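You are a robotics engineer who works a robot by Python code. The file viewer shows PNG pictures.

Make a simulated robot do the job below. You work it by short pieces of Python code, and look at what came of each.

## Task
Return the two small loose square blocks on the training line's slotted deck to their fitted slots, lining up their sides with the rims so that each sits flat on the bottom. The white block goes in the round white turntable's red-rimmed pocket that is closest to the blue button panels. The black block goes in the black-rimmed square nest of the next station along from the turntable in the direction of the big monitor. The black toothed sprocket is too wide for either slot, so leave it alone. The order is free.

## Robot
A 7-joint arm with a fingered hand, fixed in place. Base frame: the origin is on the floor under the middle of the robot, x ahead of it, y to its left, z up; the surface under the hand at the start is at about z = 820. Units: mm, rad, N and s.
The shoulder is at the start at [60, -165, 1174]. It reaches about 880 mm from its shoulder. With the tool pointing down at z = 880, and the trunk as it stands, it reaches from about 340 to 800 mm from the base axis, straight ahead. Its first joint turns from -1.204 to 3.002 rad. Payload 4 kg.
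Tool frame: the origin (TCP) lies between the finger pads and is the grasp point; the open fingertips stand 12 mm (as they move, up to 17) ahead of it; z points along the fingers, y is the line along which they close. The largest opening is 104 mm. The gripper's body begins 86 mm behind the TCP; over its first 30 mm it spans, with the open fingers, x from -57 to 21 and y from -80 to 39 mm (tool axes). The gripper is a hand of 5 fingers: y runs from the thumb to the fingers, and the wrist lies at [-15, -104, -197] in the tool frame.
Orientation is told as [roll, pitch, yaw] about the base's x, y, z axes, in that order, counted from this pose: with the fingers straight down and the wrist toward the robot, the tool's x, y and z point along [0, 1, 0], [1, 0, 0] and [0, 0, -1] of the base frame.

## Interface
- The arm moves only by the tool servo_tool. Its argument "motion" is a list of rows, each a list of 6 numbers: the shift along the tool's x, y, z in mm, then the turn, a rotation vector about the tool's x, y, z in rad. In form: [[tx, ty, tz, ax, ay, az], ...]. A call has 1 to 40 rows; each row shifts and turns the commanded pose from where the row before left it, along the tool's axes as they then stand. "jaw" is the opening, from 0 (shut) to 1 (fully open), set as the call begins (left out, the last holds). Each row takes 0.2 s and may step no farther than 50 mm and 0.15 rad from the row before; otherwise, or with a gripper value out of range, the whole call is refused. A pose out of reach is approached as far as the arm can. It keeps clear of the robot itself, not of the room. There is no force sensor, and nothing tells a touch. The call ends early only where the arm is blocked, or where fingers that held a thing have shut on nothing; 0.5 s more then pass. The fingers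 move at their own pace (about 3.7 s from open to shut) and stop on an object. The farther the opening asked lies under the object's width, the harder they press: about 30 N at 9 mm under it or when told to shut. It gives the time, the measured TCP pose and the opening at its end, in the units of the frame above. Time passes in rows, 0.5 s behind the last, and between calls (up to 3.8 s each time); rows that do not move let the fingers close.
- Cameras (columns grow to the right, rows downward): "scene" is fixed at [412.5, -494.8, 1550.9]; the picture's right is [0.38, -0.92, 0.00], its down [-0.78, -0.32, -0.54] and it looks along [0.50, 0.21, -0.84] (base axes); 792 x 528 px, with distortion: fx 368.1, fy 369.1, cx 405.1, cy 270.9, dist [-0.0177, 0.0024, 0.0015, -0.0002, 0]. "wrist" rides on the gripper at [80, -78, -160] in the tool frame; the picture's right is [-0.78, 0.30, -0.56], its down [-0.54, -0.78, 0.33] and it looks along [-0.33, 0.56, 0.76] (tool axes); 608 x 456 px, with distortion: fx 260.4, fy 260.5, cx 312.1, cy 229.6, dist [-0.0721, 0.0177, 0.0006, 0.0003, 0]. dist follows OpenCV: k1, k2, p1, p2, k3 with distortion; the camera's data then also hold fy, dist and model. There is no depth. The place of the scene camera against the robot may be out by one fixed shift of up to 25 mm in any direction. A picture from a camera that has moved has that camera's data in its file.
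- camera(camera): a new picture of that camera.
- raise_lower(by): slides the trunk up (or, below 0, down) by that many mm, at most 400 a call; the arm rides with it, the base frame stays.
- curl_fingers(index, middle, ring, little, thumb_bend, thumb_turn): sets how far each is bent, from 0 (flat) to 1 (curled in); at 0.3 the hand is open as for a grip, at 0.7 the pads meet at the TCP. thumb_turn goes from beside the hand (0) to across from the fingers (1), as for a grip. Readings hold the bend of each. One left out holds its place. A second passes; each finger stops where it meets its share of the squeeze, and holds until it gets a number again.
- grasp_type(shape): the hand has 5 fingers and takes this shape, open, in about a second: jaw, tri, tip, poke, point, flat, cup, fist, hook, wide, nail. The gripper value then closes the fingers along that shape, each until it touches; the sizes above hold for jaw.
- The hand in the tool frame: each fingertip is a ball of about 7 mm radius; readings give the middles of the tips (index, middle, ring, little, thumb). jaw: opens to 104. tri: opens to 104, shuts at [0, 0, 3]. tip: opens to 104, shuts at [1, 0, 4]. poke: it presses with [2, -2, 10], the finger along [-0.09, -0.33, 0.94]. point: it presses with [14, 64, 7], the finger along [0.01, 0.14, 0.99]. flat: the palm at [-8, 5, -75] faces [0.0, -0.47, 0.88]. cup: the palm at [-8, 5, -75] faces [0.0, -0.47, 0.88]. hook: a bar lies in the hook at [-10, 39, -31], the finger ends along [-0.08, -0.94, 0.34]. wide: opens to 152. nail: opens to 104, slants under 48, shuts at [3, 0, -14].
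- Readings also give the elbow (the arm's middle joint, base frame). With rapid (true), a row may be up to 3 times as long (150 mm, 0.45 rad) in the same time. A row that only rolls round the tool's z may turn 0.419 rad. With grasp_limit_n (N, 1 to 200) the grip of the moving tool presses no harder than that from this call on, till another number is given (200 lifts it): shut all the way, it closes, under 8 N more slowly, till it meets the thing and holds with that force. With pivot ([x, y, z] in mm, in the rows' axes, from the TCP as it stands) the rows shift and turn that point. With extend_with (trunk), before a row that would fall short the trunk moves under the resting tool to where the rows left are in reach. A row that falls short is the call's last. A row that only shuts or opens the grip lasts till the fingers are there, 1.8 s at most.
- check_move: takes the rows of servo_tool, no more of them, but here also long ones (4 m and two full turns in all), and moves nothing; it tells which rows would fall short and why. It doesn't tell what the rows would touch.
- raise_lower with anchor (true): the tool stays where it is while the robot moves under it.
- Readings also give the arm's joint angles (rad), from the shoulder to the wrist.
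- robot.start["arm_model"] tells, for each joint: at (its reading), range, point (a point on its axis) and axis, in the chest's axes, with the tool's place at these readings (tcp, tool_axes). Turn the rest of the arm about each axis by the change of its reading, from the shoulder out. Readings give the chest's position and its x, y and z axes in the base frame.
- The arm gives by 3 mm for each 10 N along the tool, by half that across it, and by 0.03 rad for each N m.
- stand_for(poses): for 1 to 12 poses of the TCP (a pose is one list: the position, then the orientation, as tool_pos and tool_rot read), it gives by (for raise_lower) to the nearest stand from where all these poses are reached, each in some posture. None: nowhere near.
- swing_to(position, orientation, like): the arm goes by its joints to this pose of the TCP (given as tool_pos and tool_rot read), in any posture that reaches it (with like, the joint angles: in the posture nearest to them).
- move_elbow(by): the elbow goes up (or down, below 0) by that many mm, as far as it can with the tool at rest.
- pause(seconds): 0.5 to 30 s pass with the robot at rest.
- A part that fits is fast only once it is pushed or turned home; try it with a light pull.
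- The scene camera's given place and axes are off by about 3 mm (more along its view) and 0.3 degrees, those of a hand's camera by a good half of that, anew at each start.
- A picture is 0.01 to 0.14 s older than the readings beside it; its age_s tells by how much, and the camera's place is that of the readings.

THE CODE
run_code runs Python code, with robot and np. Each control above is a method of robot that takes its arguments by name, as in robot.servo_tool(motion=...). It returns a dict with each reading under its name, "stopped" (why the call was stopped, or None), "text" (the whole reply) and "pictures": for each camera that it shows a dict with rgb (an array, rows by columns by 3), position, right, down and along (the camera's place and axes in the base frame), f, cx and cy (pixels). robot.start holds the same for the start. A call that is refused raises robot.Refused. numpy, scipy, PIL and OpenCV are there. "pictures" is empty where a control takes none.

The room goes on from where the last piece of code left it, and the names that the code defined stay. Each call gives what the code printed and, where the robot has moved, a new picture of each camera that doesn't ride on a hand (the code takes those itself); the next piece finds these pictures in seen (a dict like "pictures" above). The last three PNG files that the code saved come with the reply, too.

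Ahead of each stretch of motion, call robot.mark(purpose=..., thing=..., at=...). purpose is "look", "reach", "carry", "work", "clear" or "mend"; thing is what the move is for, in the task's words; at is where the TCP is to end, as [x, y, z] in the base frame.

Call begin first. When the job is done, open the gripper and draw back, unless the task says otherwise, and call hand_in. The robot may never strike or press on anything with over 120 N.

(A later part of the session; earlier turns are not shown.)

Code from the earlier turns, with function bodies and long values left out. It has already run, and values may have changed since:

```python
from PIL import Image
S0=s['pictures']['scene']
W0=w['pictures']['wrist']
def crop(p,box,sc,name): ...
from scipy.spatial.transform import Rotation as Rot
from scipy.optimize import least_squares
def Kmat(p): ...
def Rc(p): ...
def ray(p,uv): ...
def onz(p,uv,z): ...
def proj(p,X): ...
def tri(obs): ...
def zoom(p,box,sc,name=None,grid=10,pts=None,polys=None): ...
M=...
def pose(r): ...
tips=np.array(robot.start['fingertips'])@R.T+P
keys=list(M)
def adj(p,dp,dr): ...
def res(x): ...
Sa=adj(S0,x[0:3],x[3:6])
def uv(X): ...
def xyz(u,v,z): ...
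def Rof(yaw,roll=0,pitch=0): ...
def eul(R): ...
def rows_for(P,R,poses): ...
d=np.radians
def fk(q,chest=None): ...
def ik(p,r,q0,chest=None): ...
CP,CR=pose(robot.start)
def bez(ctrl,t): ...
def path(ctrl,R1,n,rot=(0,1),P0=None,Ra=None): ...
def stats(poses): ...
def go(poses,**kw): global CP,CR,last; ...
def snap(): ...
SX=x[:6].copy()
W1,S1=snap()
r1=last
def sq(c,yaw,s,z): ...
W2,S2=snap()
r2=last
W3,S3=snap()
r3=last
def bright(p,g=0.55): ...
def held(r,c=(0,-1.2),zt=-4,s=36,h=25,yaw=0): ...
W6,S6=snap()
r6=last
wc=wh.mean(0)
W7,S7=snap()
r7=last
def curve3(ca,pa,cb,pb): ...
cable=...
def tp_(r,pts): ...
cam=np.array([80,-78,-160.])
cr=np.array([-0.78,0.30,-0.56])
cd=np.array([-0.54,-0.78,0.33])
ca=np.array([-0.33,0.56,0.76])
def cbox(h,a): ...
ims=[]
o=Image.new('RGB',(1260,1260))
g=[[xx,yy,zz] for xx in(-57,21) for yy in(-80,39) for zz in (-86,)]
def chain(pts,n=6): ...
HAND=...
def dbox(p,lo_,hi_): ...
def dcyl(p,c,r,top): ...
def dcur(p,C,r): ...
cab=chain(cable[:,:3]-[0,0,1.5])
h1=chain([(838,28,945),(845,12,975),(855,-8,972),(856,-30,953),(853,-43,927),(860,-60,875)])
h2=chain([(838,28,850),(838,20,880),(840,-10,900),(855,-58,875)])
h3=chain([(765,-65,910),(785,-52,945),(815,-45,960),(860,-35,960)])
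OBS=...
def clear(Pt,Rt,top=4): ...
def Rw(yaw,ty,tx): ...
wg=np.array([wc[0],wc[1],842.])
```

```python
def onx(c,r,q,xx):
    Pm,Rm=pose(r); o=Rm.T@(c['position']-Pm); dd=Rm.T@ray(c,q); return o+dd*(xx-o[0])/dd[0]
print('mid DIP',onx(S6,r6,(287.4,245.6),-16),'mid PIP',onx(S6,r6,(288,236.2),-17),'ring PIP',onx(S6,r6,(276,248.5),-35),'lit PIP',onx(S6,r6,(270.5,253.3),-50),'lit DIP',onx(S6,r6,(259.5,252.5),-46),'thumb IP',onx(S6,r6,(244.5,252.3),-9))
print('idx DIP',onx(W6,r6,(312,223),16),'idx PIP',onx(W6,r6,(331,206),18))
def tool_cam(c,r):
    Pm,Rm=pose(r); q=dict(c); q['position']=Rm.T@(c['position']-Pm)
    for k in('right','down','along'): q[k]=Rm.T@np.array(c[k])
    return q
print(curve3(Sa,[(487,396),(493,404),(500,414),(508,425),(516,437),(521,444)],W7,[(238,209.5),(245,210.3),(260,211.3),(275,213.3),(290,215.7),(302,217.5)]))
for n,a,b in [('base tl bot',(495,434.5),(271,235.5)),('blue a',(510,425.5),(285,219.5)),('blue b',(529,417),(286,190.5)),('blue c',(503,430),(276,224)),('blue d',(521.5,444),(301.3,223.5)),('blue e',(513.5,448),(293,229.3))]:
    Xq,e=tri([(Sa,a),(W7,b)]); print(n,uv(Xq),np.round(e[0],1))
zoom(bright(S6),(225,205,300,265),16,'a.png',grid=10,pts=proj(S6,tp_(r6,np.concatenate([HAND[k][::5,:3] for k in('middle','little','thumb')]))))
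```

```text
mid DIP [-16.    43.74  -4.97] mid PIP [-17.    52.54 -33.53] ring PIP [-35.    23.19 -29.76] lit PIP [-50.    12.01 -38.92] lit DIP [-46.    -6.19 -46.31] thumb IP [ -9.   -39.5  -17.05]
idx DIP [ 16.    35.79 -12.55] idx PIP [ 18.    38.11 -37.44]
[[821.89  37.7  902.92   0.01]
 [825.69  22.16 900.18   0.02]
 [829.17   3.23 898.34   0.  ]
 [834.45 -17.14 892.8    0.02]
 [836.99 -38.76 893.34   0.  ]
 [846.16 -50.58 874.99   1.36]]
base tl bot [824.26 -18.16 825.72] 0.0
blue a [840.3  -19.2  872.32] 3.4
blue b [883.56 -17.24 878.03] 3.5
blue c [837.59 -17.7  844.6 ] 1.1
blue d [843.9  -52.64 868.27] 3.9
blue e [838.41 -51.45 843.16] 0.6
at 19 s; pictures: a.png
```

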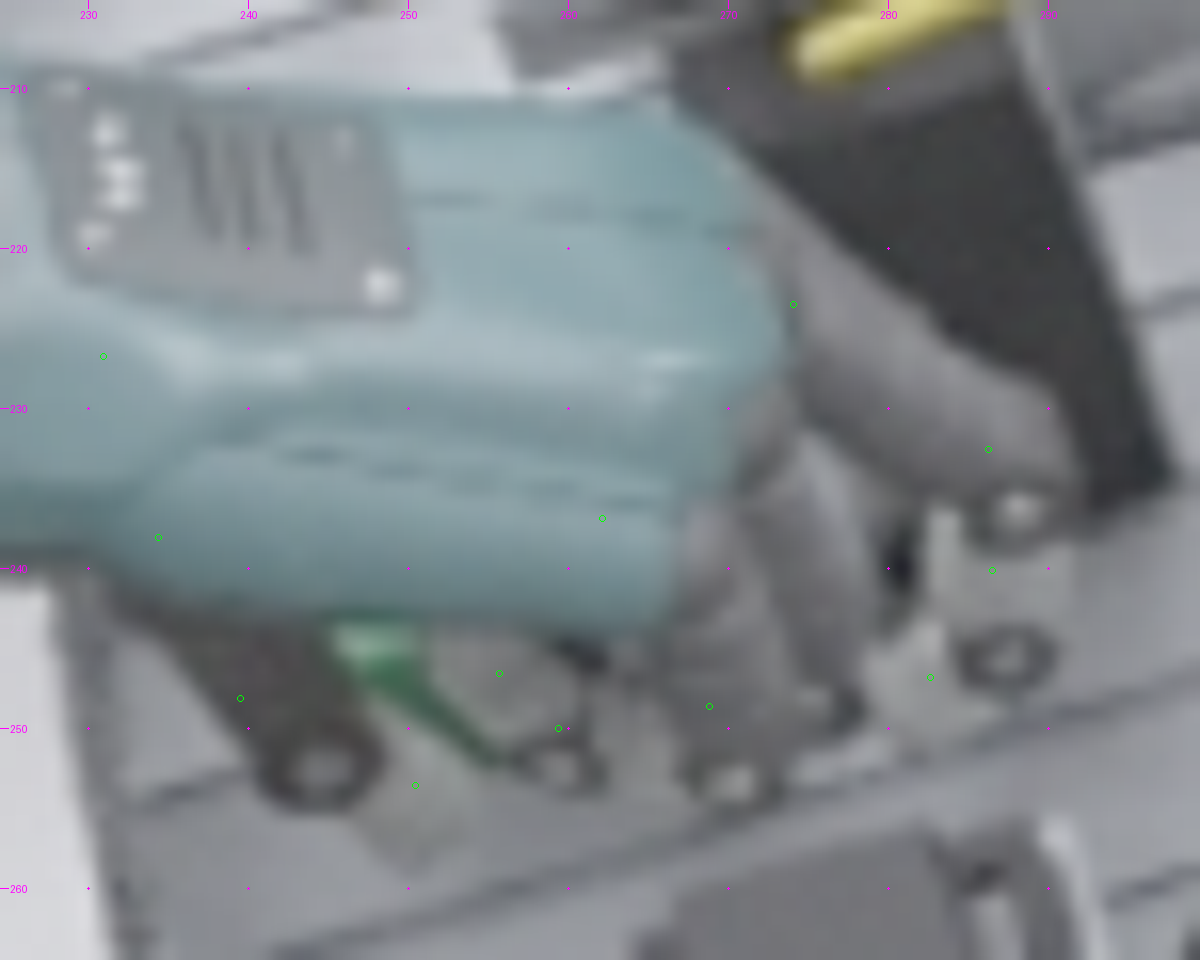

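```python
HAND['index']=chain([(8,31,4,7),(9,40,-10,7.5),(11,46,-37,8.5),(11,23,-85,11)])
HAND['middle']=chain([(-8,32,4,7),(-9,42,-8,7.5),(-10,51,-35,8.5),(-10,27,-88,12)])
HAND['ring']=chain([(-29,22,-88,11),(-27,23,-33,8.5),(-26,0,-38,8),(-26,-7,-54,7)])
HAND['little']=chain([(-47,12,-85,11),(-42,12,-41,8.5),(-38,-7,-46,7.5),(-36,-8,-62,7)])
h2=chain([(826,40,900),(822,37,901),(825.7,22,899),(829,3,897),(834,-17,892),(839,-39,885),(846,-51,873)])
OBS['valve']=lambda p:np.minimum(dbox(p,(824,-80,0),(900,-17,844)),dbox(p,(836,-55,0),(885,-16,876)))
wg=xyz(775,17.3,841.)
for yaw in(-68,-65):
  for ty in (0,2,4):
    for tx in (-4,-6,-8):
        Rt=Rw(yaw,ty,tx); best={}
        for s_ in np.arange(0,150,5):
            for c_,a,b in clear(wg-Rt[:,2]*s_,Rt,12): best[(a,b)]=min(best.get((a,b),(99,0)),(c_,int(s_)))
        print(yaw,ty,tx,sorted((v,k) for k,v in best.items())[:5])
Rt=Rw(-67,1.5,-7)
off=np.array(r7['tool_pos'])-CP
hv=wg-Rt[:,2]*130-0.7*off
ps=path([hv+[0,0,55],hv],Rt,7); print(stats(ps),[clear(p+off,r_,1) for p,r_ in ps])
assert min(clear(p+off,r_,1)[0][0] for p,r_ in ps)>8
go(ps,jaw=0.45)
W8,S8=snap(); r8=last
zoom(W7 if 0 else W8,(0,0,608,456),2,'a.png',grid=40,polys=[proj(W8,sq(wg,d(-67.8),36.5,845.5))])
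zoom(bright(W8,0.8),(190,120,400,340),6,'b.png',grid=10,polys=[proj(W8,np.array([xyz(*a) for a in np.r_[h,h[::-1]]])) for h in(h2,h3)])
zoom(bright(S8,0.8),(360,300,570,510),6,'c.png',grid=20)
```

```text
-68 0 -4 [((-0.9, 15), ('index', 'h2')), ((6.7, 15), ('middle', 'h2')), ((8.6, 0), ('thumb', 'plate')), ((9.8, 0), ('stalk', 'cable')), ((10.0, 0), ('little', 'cyl2'))]
-68 0 -6 [((0.5, 15), ('index', 'h2')), ((7.3, 0), ('thumb', 'plate')), ((8.1, 10), ('middle', 'h2')), ((9.1, 0), ('thumb', 'table')), ((10.4, 0), ('little', 'cyl2'))]
-68 0 -8 [((2.1, 15), ('index', 'h2')), ((5.8, 5), ('thumb', 'plate')), ((7.8, 0), ('flange', 'sens')), ((8.0, 0), ('thumb', 'table')), ((9.3, 10), ('middle', 'h2'))]
-68 2 -4 [((-0.1, 15), ('index', 'h2')), ((7.2, 0), ('little', 'cyl2')), ((7.8, 15), ('middle', 'h2')), ((9.4, 0), ('cam', 'cable')), ((10.5, 0), ('thumb', 'table'))]
-68 2 -6 [((1.6, 15), ('index', 'h2')), ((7.5, 0), ('little', 'cyl2')), ((9.2, 0), ('thumb', 'table')), ((9.2, 10), ('middle', 'h2')), ((10.3, 0), ('thumb', 'plate'))]
-68 2 -8 [((3.2, 10), ('index', 'h2')), ((8.0, 0), ('thumb', 'table')), ((8.1, 0), ('little', 'cyl2')), ((9.0, 0), ('thumb', 'plate')), ((10.4, 10), ('middle', 'h2'))]
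-68 4 -4 [((1.0, 15), ('index', 'h2')), ((4.4, 0), ('little', 'cyl2')), ((7.9, 0), ('palm', 'cyl2')), ((8.8, 15), ('middle', 'h2')), ((9.3, 0), ('cam', 'cable'))]
-68 4 -6 [((2.6, 15), ('index', 'h2')), ((4.8, 0), ('little', 'cyl2')), ((8.5, 0), ('palm', 'cyl2')), ((9.3, 0), ('thumb', 'table')), ((10.2, 10), ('middle', 'h2'))]
-68 4 -8 [((3.9, 10), ('index', 'h2')), ((5.4, 0), ('little', 'cyl2')), ((8.1, 0), ('thumb', 'table')), ((9.3, 0), ('palm', 'cyl2')), ((11.5, 10), ('middle', 'h2'))]
-65 0 -4 [((-1.6, 15), ('index', 'h2')), ((4.8, 15), ('middle', 'h2')), ((10.3, 0), ('little', 'cyl2')), ((10.6, 0), ('thumb', 'plate')), ((10.6, 0), ('thumb', 'table'))]
-65 0 -6 [((-0.1, 15), ('index', 'h2')), ((6.4, 10), ('middle', 'h2')), ((9.3, 0), ('thumb', 'table')), ((9.4, 0), ('thumb', 'plate')), ((10.4, 0), ('little', 'cyl2'))]
-65 0 -8 [((1.7, 15), ('index', 'h2')), ((7.6, 10), ('middle', 'h2')), ((8.1, 0), ('thumb', 'table')), ((8.1, 5), ('thumb', 'plate')), ((10.6, 0), ('little', 'cyl2'))]
-65 2 -4 [((-0.6, 15), ('index', 'h2')), ((5.9, 15), ('middle', 'h2')), ((7.5, 0), ('little', 'cyl2')), ((10.7, 0), ('thumb', 'table')), ((10.8, 0), ('cam', 'cable'))]
-65 2 -6 [((0.8, 15), ('index', 'h2')), ((7.4, 10), ('middle', 'h2')), ((7.5, 0), ('little', 'cyl2')), ((9.4, 0), ('thumb', 'table')), ((11.5, 0), ('palm', 'cyl2'))]
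-65 2 -8 [((2.5, 10), ('index', 'h2')), ((7.7, 0), ('little', 'cyl2')), ((8.3, 0), ('thumb', 'table')), ((8.6, 10), ('middle', 'h2')), ((11.4, 0), ('thumb', 'plate'))]
-65 4 -4 [((0.1, 15), ('index', 'h2')), ((4.7, 0), ('little', 'cyl2')), ((6.9, 15), ('middle', 'h2')), ((7.8, 0), ('palm', 'cyl2')), ((10.8, 0), ('thumb', 'table'))]
-65 4 -6 [((1.9, 15), ('index', 'h2')), ((4.7, 0), ('little', 'cyl2')), ((8.1, 0), ('palm', 'cyl2')), ((8.4, 10), ('middle', 'h2')), ((9.5, 0), ('thumb', 'table'))]
-65 4 -8 [((3.3, 10), ('index', 'h2')), ((4.9, 0), ('little', 'cyl2')), ((8.4, 0), ('thumb', 'table')), ((8.5, 0), ('palm', 'cyl2')), ((9.6, 10), ('middle', 'h2'))]
(np.float64(22.18962891969115), np.float64(0.02335925306484231)) [[(67.4, 'index', 'post')], [(63.7, 'index', 'post')], [(60.6, 'index', 'post')], [(53.3, 'thumb', 'post')], [(45.7, 'thumb', 'post')], [(38.5, 'index', 'cyl1')], [(34.0, 'thumb', 'plate')]]
time_s: 21.0
tool_pos: [548.7, -524.2, 969.0]
tool_rot: [0.028, -0.123, -1.17]
opening: 46.4
shape: tri
bend: [0.52, 0.52, 0.95, 0.96, 0.52, 1.0]
fingertips: [[9.0, 30.6, 3.7], [-8.3, 29.7, 4.0], [-25.7, -6.7, -54.4], [-36.4, -7.9, -60.2], [-0.1, -32.1, 2.7]]
joint angles: [1.813, 1.292, -1.93, 1.62, -2.293, 1.396, -1.527]
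elbow: [173.3, -487.4, 1191.7]
joints allow a turn about the tool's z of: [1.92, -1.047]
trunk travel left (down, up): [-669.0, 241.0]
chest position: [2.0, -3.9, 1174.0]
chest axes: [[1.0, 0.0, -0.0021], [0.0, 1.0, 0.0041], [0.0021, -0.0041, 1.0]]
cmd [ 551.03 -524.76  968.45] [0.0264, -0.1221, -1.1726] stopped None
at 21 s; pictures: scene, a.png, b.png, c.png
```

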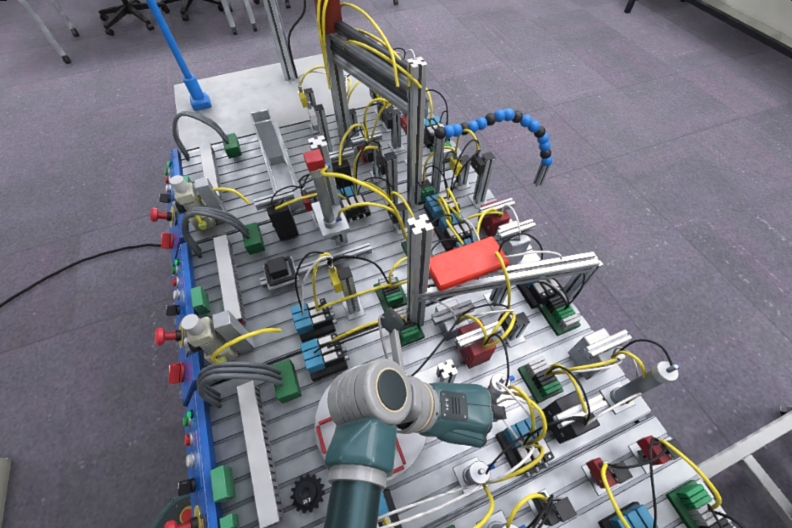

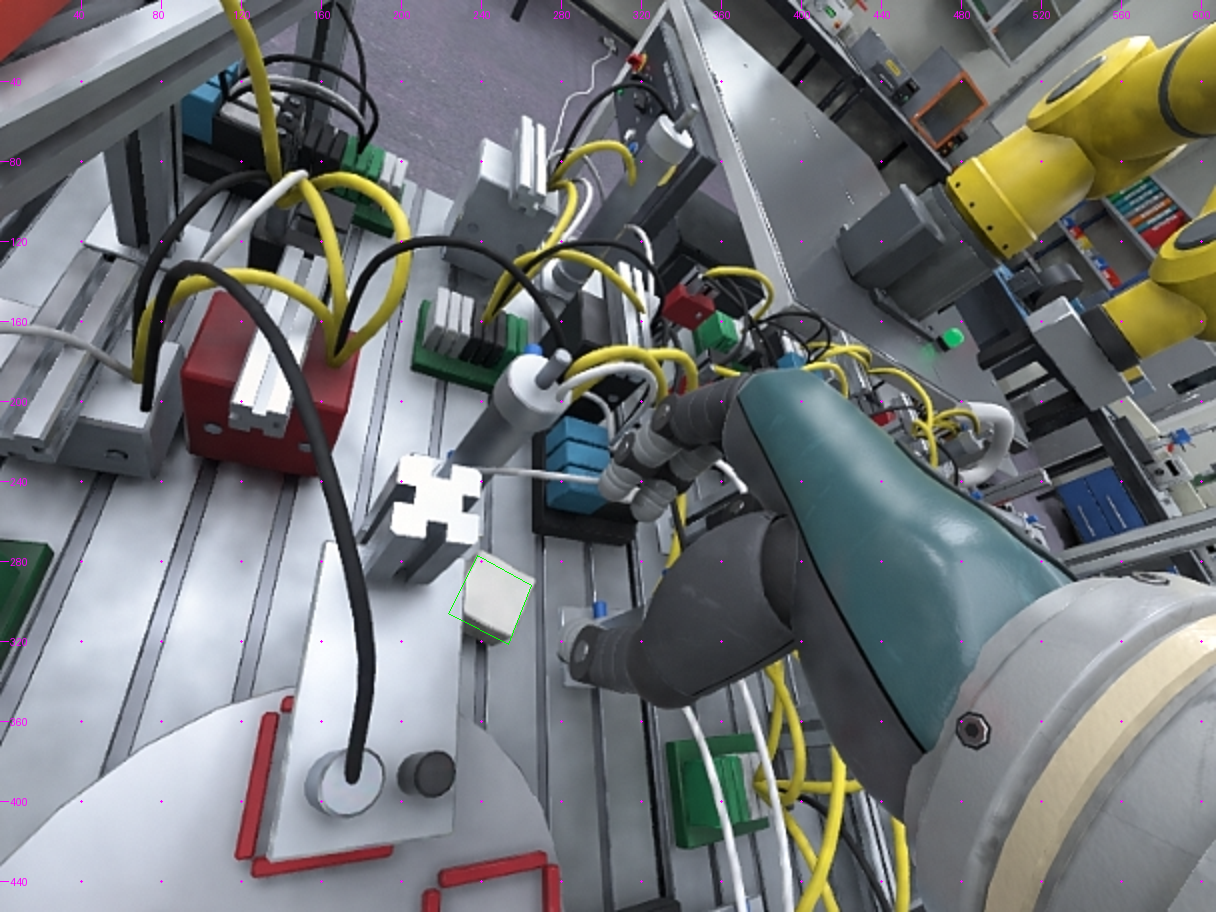

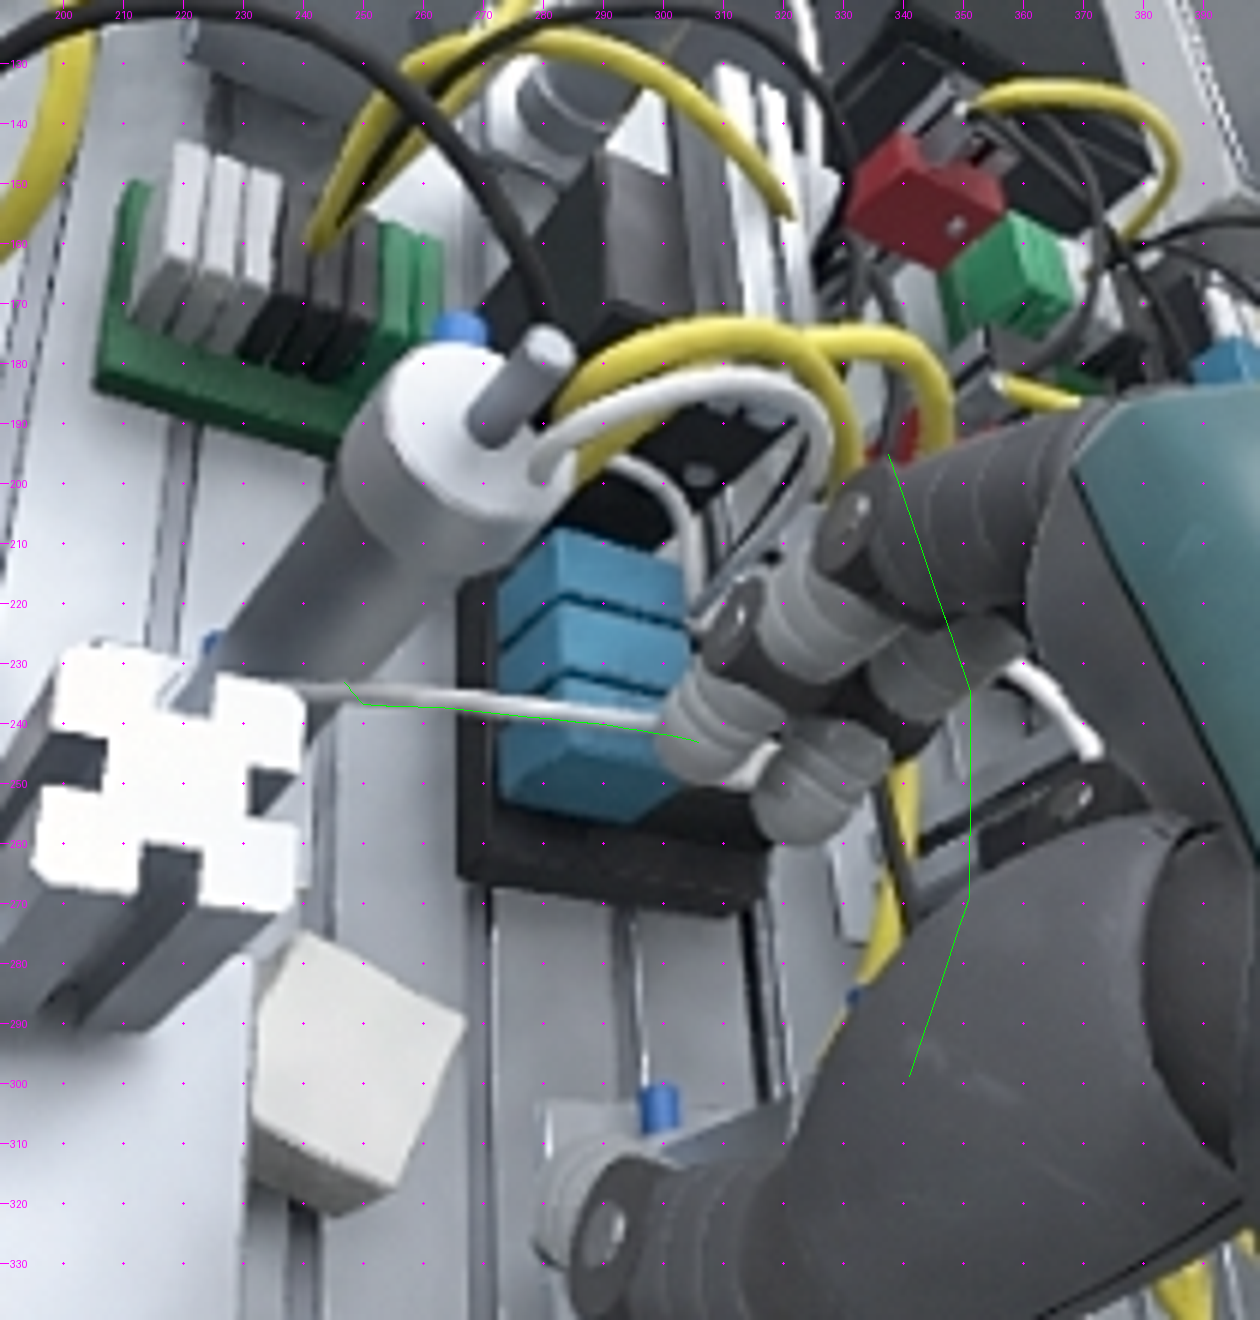

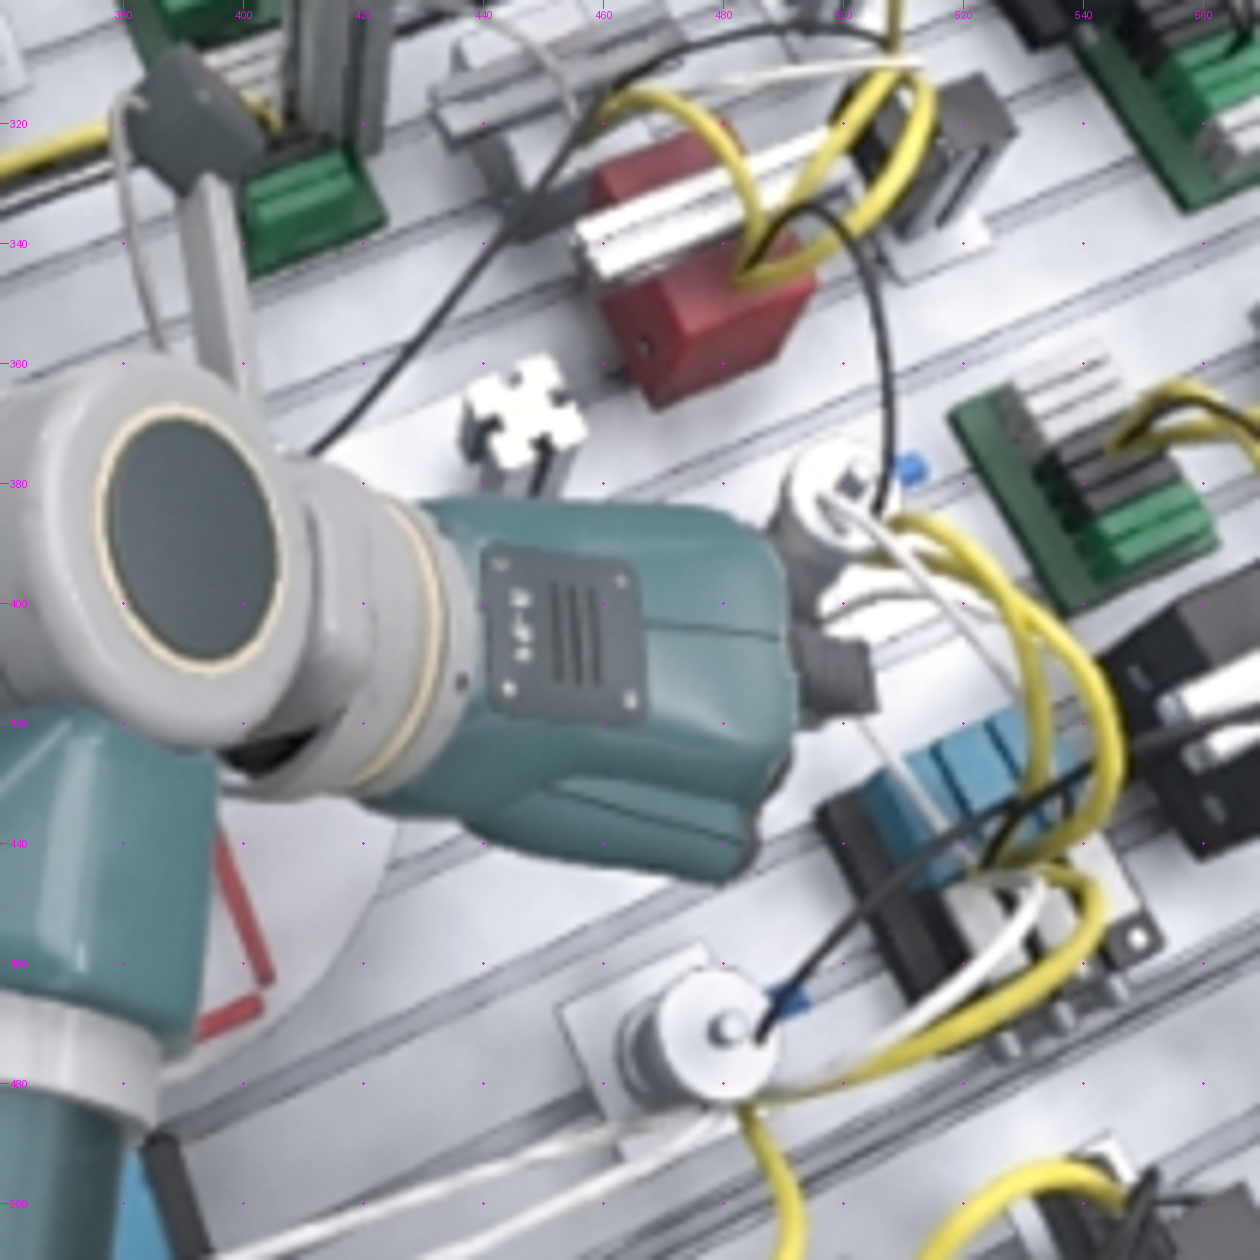

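```python
O={k:{'S':a,0:b} for k,(a,b) in M.items() if k not in('gcon_top_bl','nest_in_br','nest_in_bl','cyl2_top')}
def add(k,**kw):
    O.setdefault(k,{}).update({('S' if n=='S' else int(n[1:])):v for n,v in kw.items()})
add('blk_tr',w1=(293.1,287.6),w2=(337.6,270.2)); add('blk_bl',w1=(247,303.8)); add('blk_tl',w1=(263,269.5)); add('blk_bot_br',w1=(268,324))
add('plate_bl',w1=(287,390.8))
add('post',S=(447,368.5),w7=(236,218.5),w8=(218,249.5))
add('cyl1rod',S=(502.5,379.3),w7=(280.5,174),w8=(281.3,177.3))
add('sens1',S=(403.5,381.8),w7=(210.5,296),w8=(177,389)); add('sens2',S=(409,396.5),w7=(232,298.5),w8=(217,386))
add('splate_tl',w7=(187.3,315.7),w8=(135,430)); add('splate_bl',w7=(236,318.7),w8=(226.3,416))
add('wh_top_tr',S=(473.5,413.6),w7=(250.3,239.7),w8=(239.5,274.3)); add('wh_top_br',S=(475,435.6),w7=(269.2,252),w8=(267.3,289.3)); add('wh_top_bl',w7=(259.3,271),w8=(255,317.5))
add('wh_bot_bl',w7=(252.5,274.8),w8=(245,323))
add('p3_tl',w7=(174,326)); add('p3_bl',w7=(217,328.5)); add('p4_tl',w7=(225.5,388.5)); add('p4_tr',w7=(229,344.5),w8=(218,443)); add('p4_br',w7=(266,344.7),w8=(274.5,431)); add('p2_br',w7=(153.7,343.5))
add('cyl2_plate_tr',w7=(279,263.2),w8=(280.3,302.7)); add('cyl2_plate_tl',w7=(278,292.3))
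WS={0:(W0,robot.start),1:(W1,r1),2:(W2,r2),7:(W7,r7),8:(W8,r8)}
def wadj(W,r,m,e=np.zeros(6)):
    _,Rm=pose(r); return adj(W,Rm@m[:3]+e[:3],Rm@m[3:]+e[3:])
def BA():
    global keys
    keys=list(O); ids=list(WS); n0=14+6*len(ids)
    X0=np.array([tri([((Sa if c=='S' else WS[c][0]),q) for c,q in O[k].items()])[0] for k in keys])
    pk=[i for i,k in enumerate(keys) if k[0]=='p' and k[1] in '1234']; dk=[i for i,k in enumerate(keys) if '_bot_' in k]
    idx={c:[i for i,k in enumerate(keys) if c in O[k]] for c in ['S']+ids}; ob={c:np.array([O[keys[i]][c] for i in idx[c]]) for c in idx}
    def cams(x):
        C={'S':adj(S0,x[0:3],x[3:6])}
        for j,c in enumerate(ids): C[c]=wadj(*WS[c],x[6:12],x[14+6*j:20+6*j])
        return C
    def res(x):
        C=cams(x); X=x[n0:].reshape(-1,3)
        r=[((proj(C[c],X[idx[c]])-ob[c])/0.5).ravel() for c in C]
        r+=[x[0:3]/14,x[3:6]/0.004,x[6:9]/1.5,x[9:12]/0.003,(X[pk,2]-x[12])/0.5,(X[dk,2]-x[13])/0.5,[(x[13]-820)/4],(x[14:n0].reshape(-1,6)/[.5,.5,.5,.002,.002,.002]).ravel(),((proj(C['S'],tips[[4]])-[[124.5,310]])/2).ravel()]
        return np.concatenate(r)
    s=least_squares(res,np.r_[SX,np.zeros(6),863,820,np.zeros(6*len(ids)),X0.ravel()],loss='soft_l1',x_scale='jac'); x=s.x
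    print('scene',x[:3],x[3:6]*57.3,'mount',x[6:9],x[9:12]*57.3,x[12:14],s.cost); print(x[14:n0].reshape(-1,6)*[1,1,1,57.3,57.3,57.3])
    return x,cams(x),dict(zip(keys,x[n0:].reshape(-1,3)))
xb,C,XP=BA()
for k in keys:
    if k[:2] in('wh','p1','bl','cy','po','se','sp'): print(k,uv(XP[k]),[np.round(proj(C[c],XP[k])[0]-q,1).tolist() for c,q in O[k].items()])
print(uv(onz(C['S'],(453.3,414),XP['wh_top_bl'][2])))
print(curve3(C['S'],[(487,396),(493,404),(500,414),(508,425),(516,437)],C[8],[(226,234.3),(240,234.5),(255,235),(270,236.3),(285,238),(299,240)]))
print(curve3(C['S'],[(490,464),(495,459),(500,453),(505,449)],C[8],[(334.5,246),(336,252),(339,262),(341,271),(342,280)]))
```

```text
scene [-10.55   6.09  15.53] [0.01 0.03 0.03] mount [ 0.06 -1.46 -0.25] [-0.16 -0.13  0.06] [862.49 820.3 ] 36.68091937085394
[[-0.01 -0.06  0.12 -0.02 -0.    0.02]
 [ 0.1   0.01  0.02 -0.   -0.01  0.03]
 [-0.11 -0.03 -0.08 -0.    0.03 -0.01]
 [ 0.12 -0.05  0.12 -0.06 -0.04  0.02]
 [-0.06  0.16 -0.18 -0.01  0.03 -0.12]]
blk_tl [467.53 542.21 845.55] [[0.0, 0.0], [-0.2, -0.1], [0.1, 0.1]]
blk_tr [501.65 529.68 846.31] [[-0.1, -0.3], [0.4, 0.0], [-0.1, -0.1], [-0.1, 0.1]]
blk_br [489.97 497.27 842.89] [[0.0, -0.3], [-0.1, 0.2]]
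blk_bl [455.79 508.08 844.89] [[0.1, -0.1], [-0.1, -0.1], [0.0, 0.0]]
p1_tl [532.27 112.11 862.33] [[-0.3, -0.0], [0.4, -0.0]]
p1_tr [580.74 112.66 862.36] [[-0.1, -0.4], [0.2, 0.3]]
p1_br [581.9   62.82 862.56] [[0.2, -0.1], [-0.3, 0.1]]
p1_bl [531.9   62.57 862.52] [[-0.1, 0.3], [0.0, -0.3]]
blk_bot_bl [454.59 507.56 820.34] [[0.2, 0.0], [-0.1, 0.0]]
blk_bot_br [489.19 494.69 820.37] [[0.2, -0.2], [0.3, 0.1], [-0.3, -0.1]]
cyl2_plate_tl [729.98 -39.89 822.44] [[-0.2, 0.1], [0.0, 0.2], [-0.1, -0.3]]
cyl2_plate_tr [779.08 -40.32 822.28] [[-0.1, -0.1], [-0.8, -0.5], [0.4, 0.0], [0.2, -0.1]]
wh_top_bl [753.96   4.86 844.73] [[0.4, -0.1], [-0.0, -0.1], [-0.2, -0.0], [0.2, 0.2]]
wh_bot_bl [752.71   5.81 820.1 ] [[-0.5, -0.3], [0.3, -0.2], [-0.1, 0.1], [0.7, -0.1]]
splate_tl [675.14 111.43 933.42] [[-0.4, 0.3], [0.4, 0.6], [-0.5, 0.1], [0.0, -0.2]]
splate_bl [675.27  62.76 932.48] [[-0.7, 0.9], [0.7, -0.1], [-0.2, 0.1], [-0.1, -0.2]]
post [764.91  87.61 976.68] [[0.2, -0.2], [0.2, 1.9], [-0.1, -0.2]]
cyl1rod [841.73  40.04 973.35] [[0.2, -1.4], [0.2, -0.1], [-0.0, 0.4]]
sens1 [692.88  97.95 959.96] [[0.4, 0.4], [0.2, -1.2], [-0.2, 0.3]]
sens2 [692.65  75.42 952.25] [[0.0, 0.0], [-0.2, -0.0], [0.1, 0.0]]
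wh_top_tr [801.92  24.38 844.53] [[-0.5, 0.4], [-0.4, -0.5], [0.2, -0.0]]
wh_top_br [787.48 -10.08 844.92] [[-0.1, 0.1], [0.2, -0.1], [-0.2, 0.0]]
[767.83  38.53 844.73]
[[829.26  36.98 888.36   0.01]
 [832.65  20.8  887.39   0.01]
 [836.14   1.38 885.63   0.  ]
 [841.68 -19.45 879.51   0.02]
 [846.44 -41.36 873.74   0.19]]
[[776.6  -60.16 921.94   3.49]
 [783.13 -57.75 924.68   0.03]
 [793.61 -53.38 928.95   0.  ]
 [803.7  -51.44 929.25   0.01]]
at 21 s; pictures: none, as the robot has not moved
```

```python
SX=xb[:6].copy(); MT=xb[6:12].copy()
def snap():
    w=robot.camera(camera='wrist'); s=robot.camera(camera='scene')
    return wadj(w['pictures']['wrist'],last,MT),adj(s['pictures']['scene'],SX[:3],SX[3:6])
cab=chain(cable[:,:3]+[2.5,-2,-4]); h1=h1+[3,-2.5,-2]
h2=chain([(829,37,889),(832,21,888),(835.5,1.4,887),(841,-19,881),(846,-41,875)]); h3=chain([(767,-66,910),(783,-58,925),(794,-53,930),(804,-51,932),(860,-40,945)])
OBS.update({'post':lambda p:dbox(p,(754,77,0),(776,99,978)),'plate':lambda p:dbox(p,(675,62.5,928),(763,112,934)),
'cyl1':lambda p:np.minimum(dcyl(p,(841,40),15,955),dcyl(p,(841,40),4,974)),'cyl2':lambda p:np.minimum(dcyl(p,(754.5,-63.5),15,912),dcyl(p,(754.5,-63.5),4,930)),
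'sens':lambda p:np.minimum(dcyl(p,(693,98),8,962),dcyl(p,(693,75),6,953)),
'table':lambda p:dcyl(p,(624.5,87.5),101,860),'valve':lambda p:np.minimum(dbox(p,(827,-82,0),(900,-20,844)),dbox(p,(839,-58,0),(888,-19,874)))})
wb=xyz(777.8,14.4,840.3); Rt=Rw(-68,1,-6.5); wg=wb+Rt[:,0]*0.3
best={}
for s_ in np.arange(0,135,5):
    for c_,a,b in clear(wg-Rt[:,2]*s_,Rt,12): best[(a,b)]=min(best.get((a,b),(99,0)),(c_,int(s_)))
cl=sorted((v,k) for k,v in best.items()); print(cl[:9])
assert cl[0][0][0]>3
off=np.array(r8['tool_pos'])-CP; print(off)
off=np.array([-1.3,1.6,1.0])
ps=path([wg-Rt[:,2]*80-off,wg-Rt[:,2]*26-off],Rt,7); print(stats(ps),[clear(p+off,r_,1) for p,r_ in ps])
go(ps,jaw=0.45)
W9,S9=snap(); r9=last
Pm,Rm=pose(r9); tp=tp_(r9,r9['fingertips']); print('tips',(tp[[0,1,4]]-wb)@Rt, clear(Pm,Rm))
zoom(W9,(0,0,608,456),2,'a.png',grid=0)
zoom(bright(W9,0.8),(220,190,380,350),7,'b.png',grid=10,polys=[proj(W9,sq(wb,d(-68),36.5,z)) for z in(820.3,844.8)],pts=proj(W9,tp))
zoom(bright(S9,0.8),(360,300,570,510),6,'c.png',grid=20)
```

```text
[((4.1, 5), ('index', 'h2')), ((8.6, 0), ('thumb', 'plate')), ((9.3, 0), ('little', 'cyl2')), ((9.9, 0), ('thumb', 'table')), ((11.9, 0), ('middle', 'h2')), ((12.4, 0), ('stalk', 'cable')), ((12.8, 0), ('middle', 'valve')), ((12.9, 0), ('flange', 'sens')), ((13.7, 0), ('cam', 'cable'))]
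[-2.33  0.56  0.55]
(np.float64(20.450696580151455), np.float64(0.003922245834456006)) [[(30.7, 'thumb', 'plate')], [(25.0, 'thumb', 'plate')], [(18.2, 'thumb', 'plate')], [(14.9, 'thumb', 'plate')], [(12.3, 'thumb', 'plate')], [(10.8, 'thumb', 'plate')], [(9.3, 'index', 'h2')]]
time_s: 22.8
tool_pos: [558.5, -538.7, 866.5]
tool_rot: [0.018, -0.117, -1.184]
opening: 46.4
shape: tri
bend: [0.52, 0.52, 0.95, 0.96, 0.52, 1.0]
fingertips: [[9.0, 30.6, 3.7], [-8.3, 29.7, 4.0], [-25.7, -6.7, -54.4], [-36.4, -7.9, -60.2], [-0.1, -32.1, 2.7]]
joint angles: [1.656, 1.201, -2.051, 1.468, -2.33, 1.182, -1.37]
elbow: [200.4, -472.6, 1173.2]
joints allow a turn about the tool's z of: [1.571, -1.047]
trunk travel left (down, up): [-669.0, 241.0]
chest position: [2.3, -4.6, 1172.5]
chest axes: [[1.0, 0.0, -0.0022], [0.0, 1.0, 0.0041], [0.0022, -0.0041, 1.0]]
cmd [ 560.23 -538.73  865.13] [0.0176, -0.1134, -1.1888] stopped None
tips [[  8.47  31.9  -22.65]
 [ -8.83  31.08 -22.33]
 [ -0.93 -30.76 -23.42]] [(8.9, 'index', 'h2'), (11.8, 'thumb', 'plate'), (12.6, 'little', 'cyl2'), (16.4, 'index', 'cyl1')]
at 23 s; pictures: scene, a.png, b.png, c.png
```

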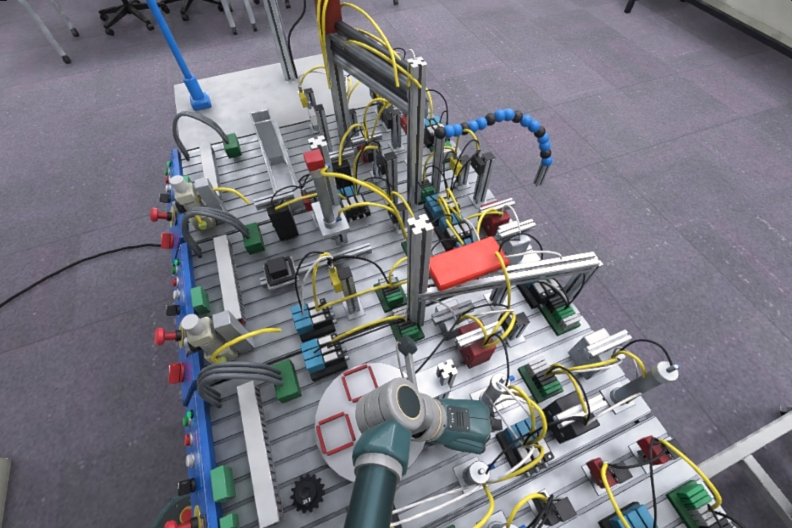

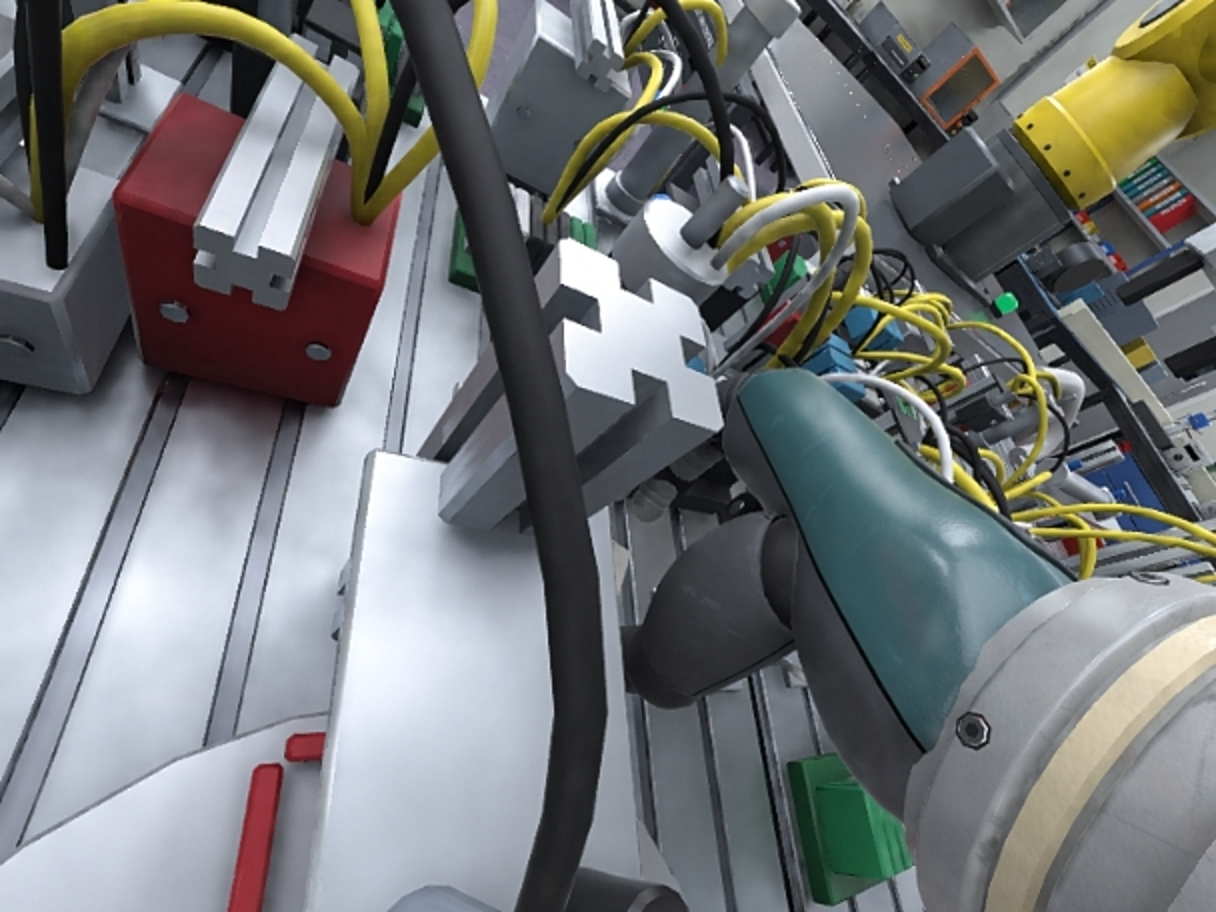

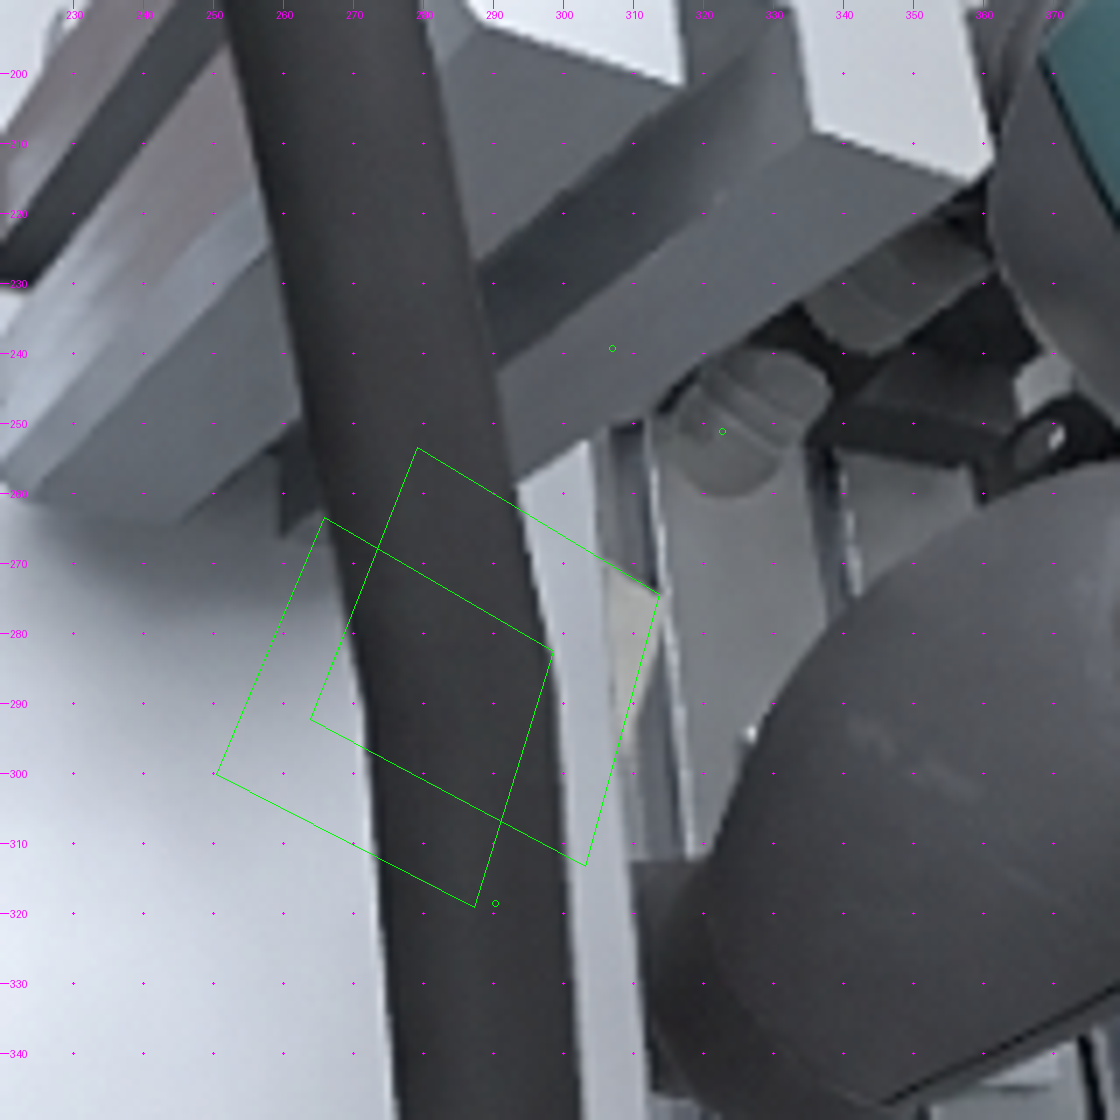

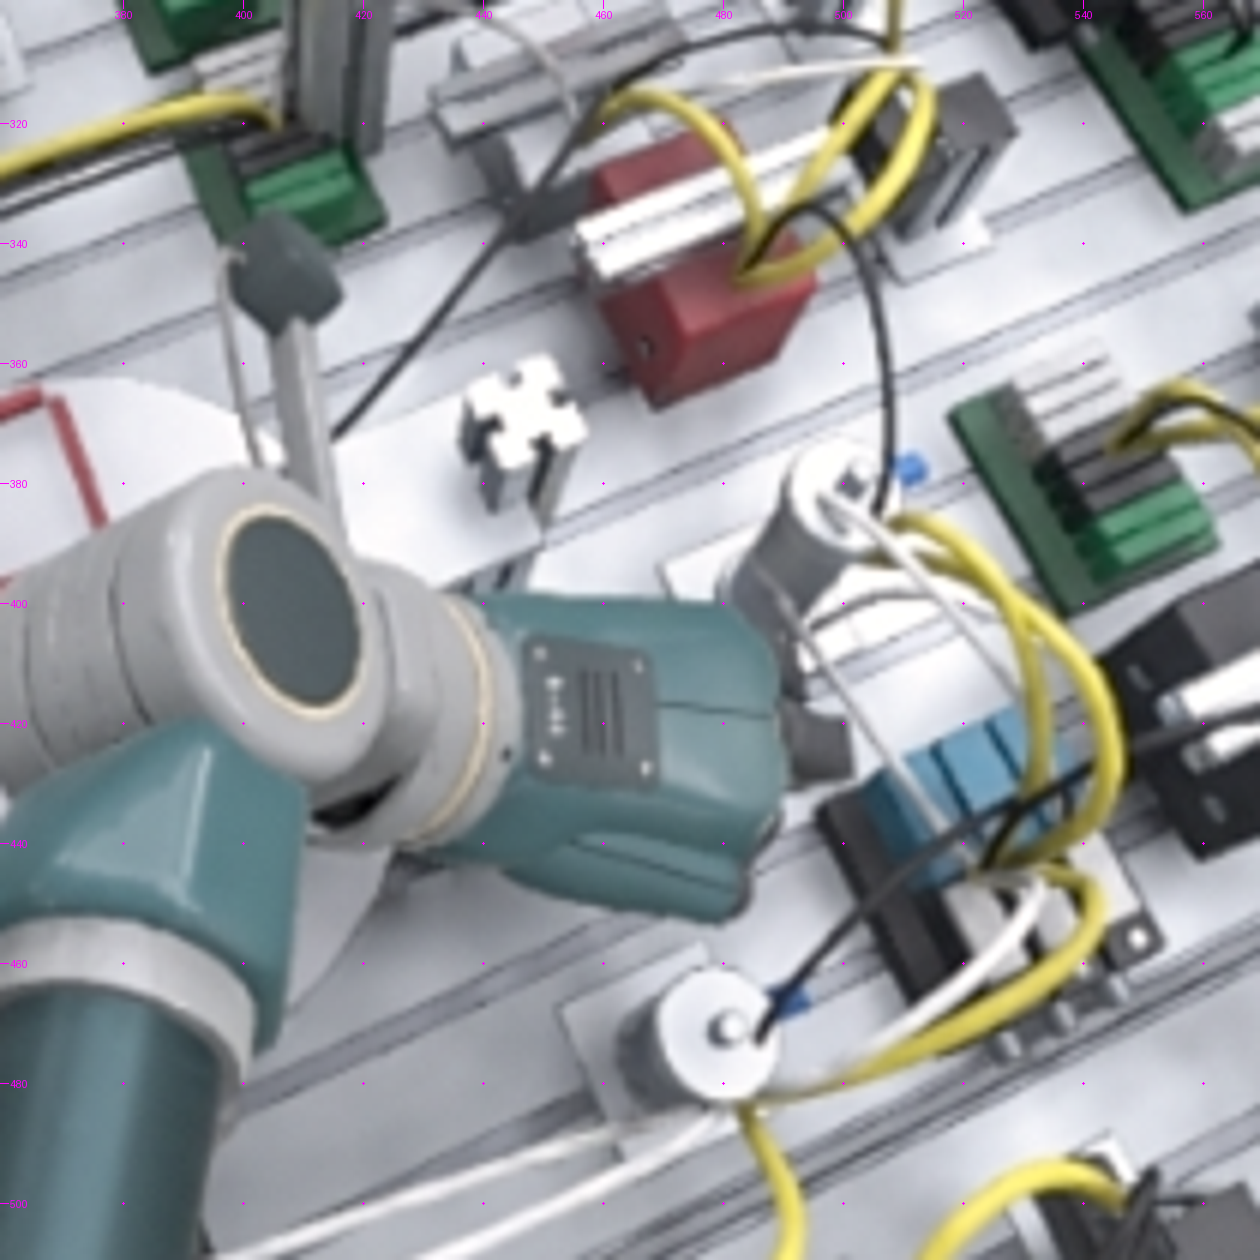

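```python
p=CP+Rt[:,2]*26+Rt[:,0]*0.5
go(path([p],Rt,4)); Pm,Rm=pose(last); tp=tp_(last,last['fingertips']); print('tips',(tp[[0,1,4]]-wb)@Rof(d(-68)), clear(Pm,Rm))
assert last['stopped'] is None and np.linalg.norm(Pm-wg)<3
go([(CP.copy(),CR)]*4,jaw=0.0,grasp_limit_n=12)
W10,S10=snap(); r10=last
Pm,Rm=pose(r10); tp=tp_(r10,r10['fingertips']); print('tips',(tp[[0,1,4]]-wb)@Rof(d(-68)))
zoom(W10,(0,0,608,456),2,'a.png',grid=0,polys=[proj(W10,sq(wb,d(-68),36.5,z)) for z in(820.3,844.8)])
zoom(bright(S10,0.8),(360,300,570,510),6,'c.png',grid=20)
```

```text
time_s: 24.1
tool_pos: [563.1, -539.8, 841.7]
tool_rot: [0.018, -0.117, -1.184]
opening: 46.4
shape: tri
bend: [0.52, 0.52, 0.95, 0.96, 0.52, 1.0]
fingertips: [[9.0, 30.6, 3.7], [-8.3, 29.7, 4.0], [-25.7, -6.7, -54.4], [-36.4, -7.9, -60.2], [-0.1, -32.1, 2.7]]
joint angles: [1.593, 1.164, -2.058, 1.412, -2.34, 1.126, -1.333]
elbow: [213.1, -468.7, 1169.2]
joints allow a turn about the tool's z of: [1.396, -0.873]
trunk travel left (down, up): [-669.0, 241.0]
chest position: [2.4, -4.5, 1172.5]
chest axes: [[1.0, 0.0, -0.0023], [0.0, 1.0, 0.0041], [0.0023, -0.0041, 1.0]]
cmd [ 562.21 -541.11  839.31] [0.0176, -0.1134, -1.1888] stopped None
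tips [[ 11.87  31.87  -1.46]
 [ -5.42  31.1   -0.75]
 [  2.58 -30.47   5.03]] [(1.9, 'index', 'h2'), (7.1, 'thumb', 'plate'), (9.2, 'middle', 'h2'), (11.1, 'thumb', 'table')]
time_s: 25.8
tool_pos: [563.2, -539.8, 842.0]
tool_rot: [0.018, -0.117, -1.184]
opening: 31.6
shape: tri
bend: [0.57, 0.58, 1.0, 1.0, 0.57, 1.0]
fingertips: [[10.1, 23.2, 4.2], [-8.8, 22.6, 4.3], [-24.9, -6.6, -62.5], [-36.1, -7.5, -67.9], [-0.6, -25.1, 4.1]]
joint angles: [1.595, 1.166, -2.058, 1.412, -2.34, 1.126, -1.333]
elbow: [213.1, -468.7, 1169.2]
joints allow a turn about the tool's z of: [1.396, -0.873]
trunk travel left (down, up): [-669.0, 241.0]
chest position: [2.4, -4.5, 1172.5]
chest axes: [[1.0, 0.0, -0.0023], [0.0, 1.0, 0.0041], [0.0023, -0.0041, 1.0]]
cmd [ 562.21 -541.11  839.31] [0.0176, -0.1134, -1.1888] stopped None
tips [[ 13.05  24.61  -0.42]
 [ -5.84  24.12   0.09]
 [  2.22 -23.32   5.31]]
at 26 s; pictures: scene, a.png, c.png
```

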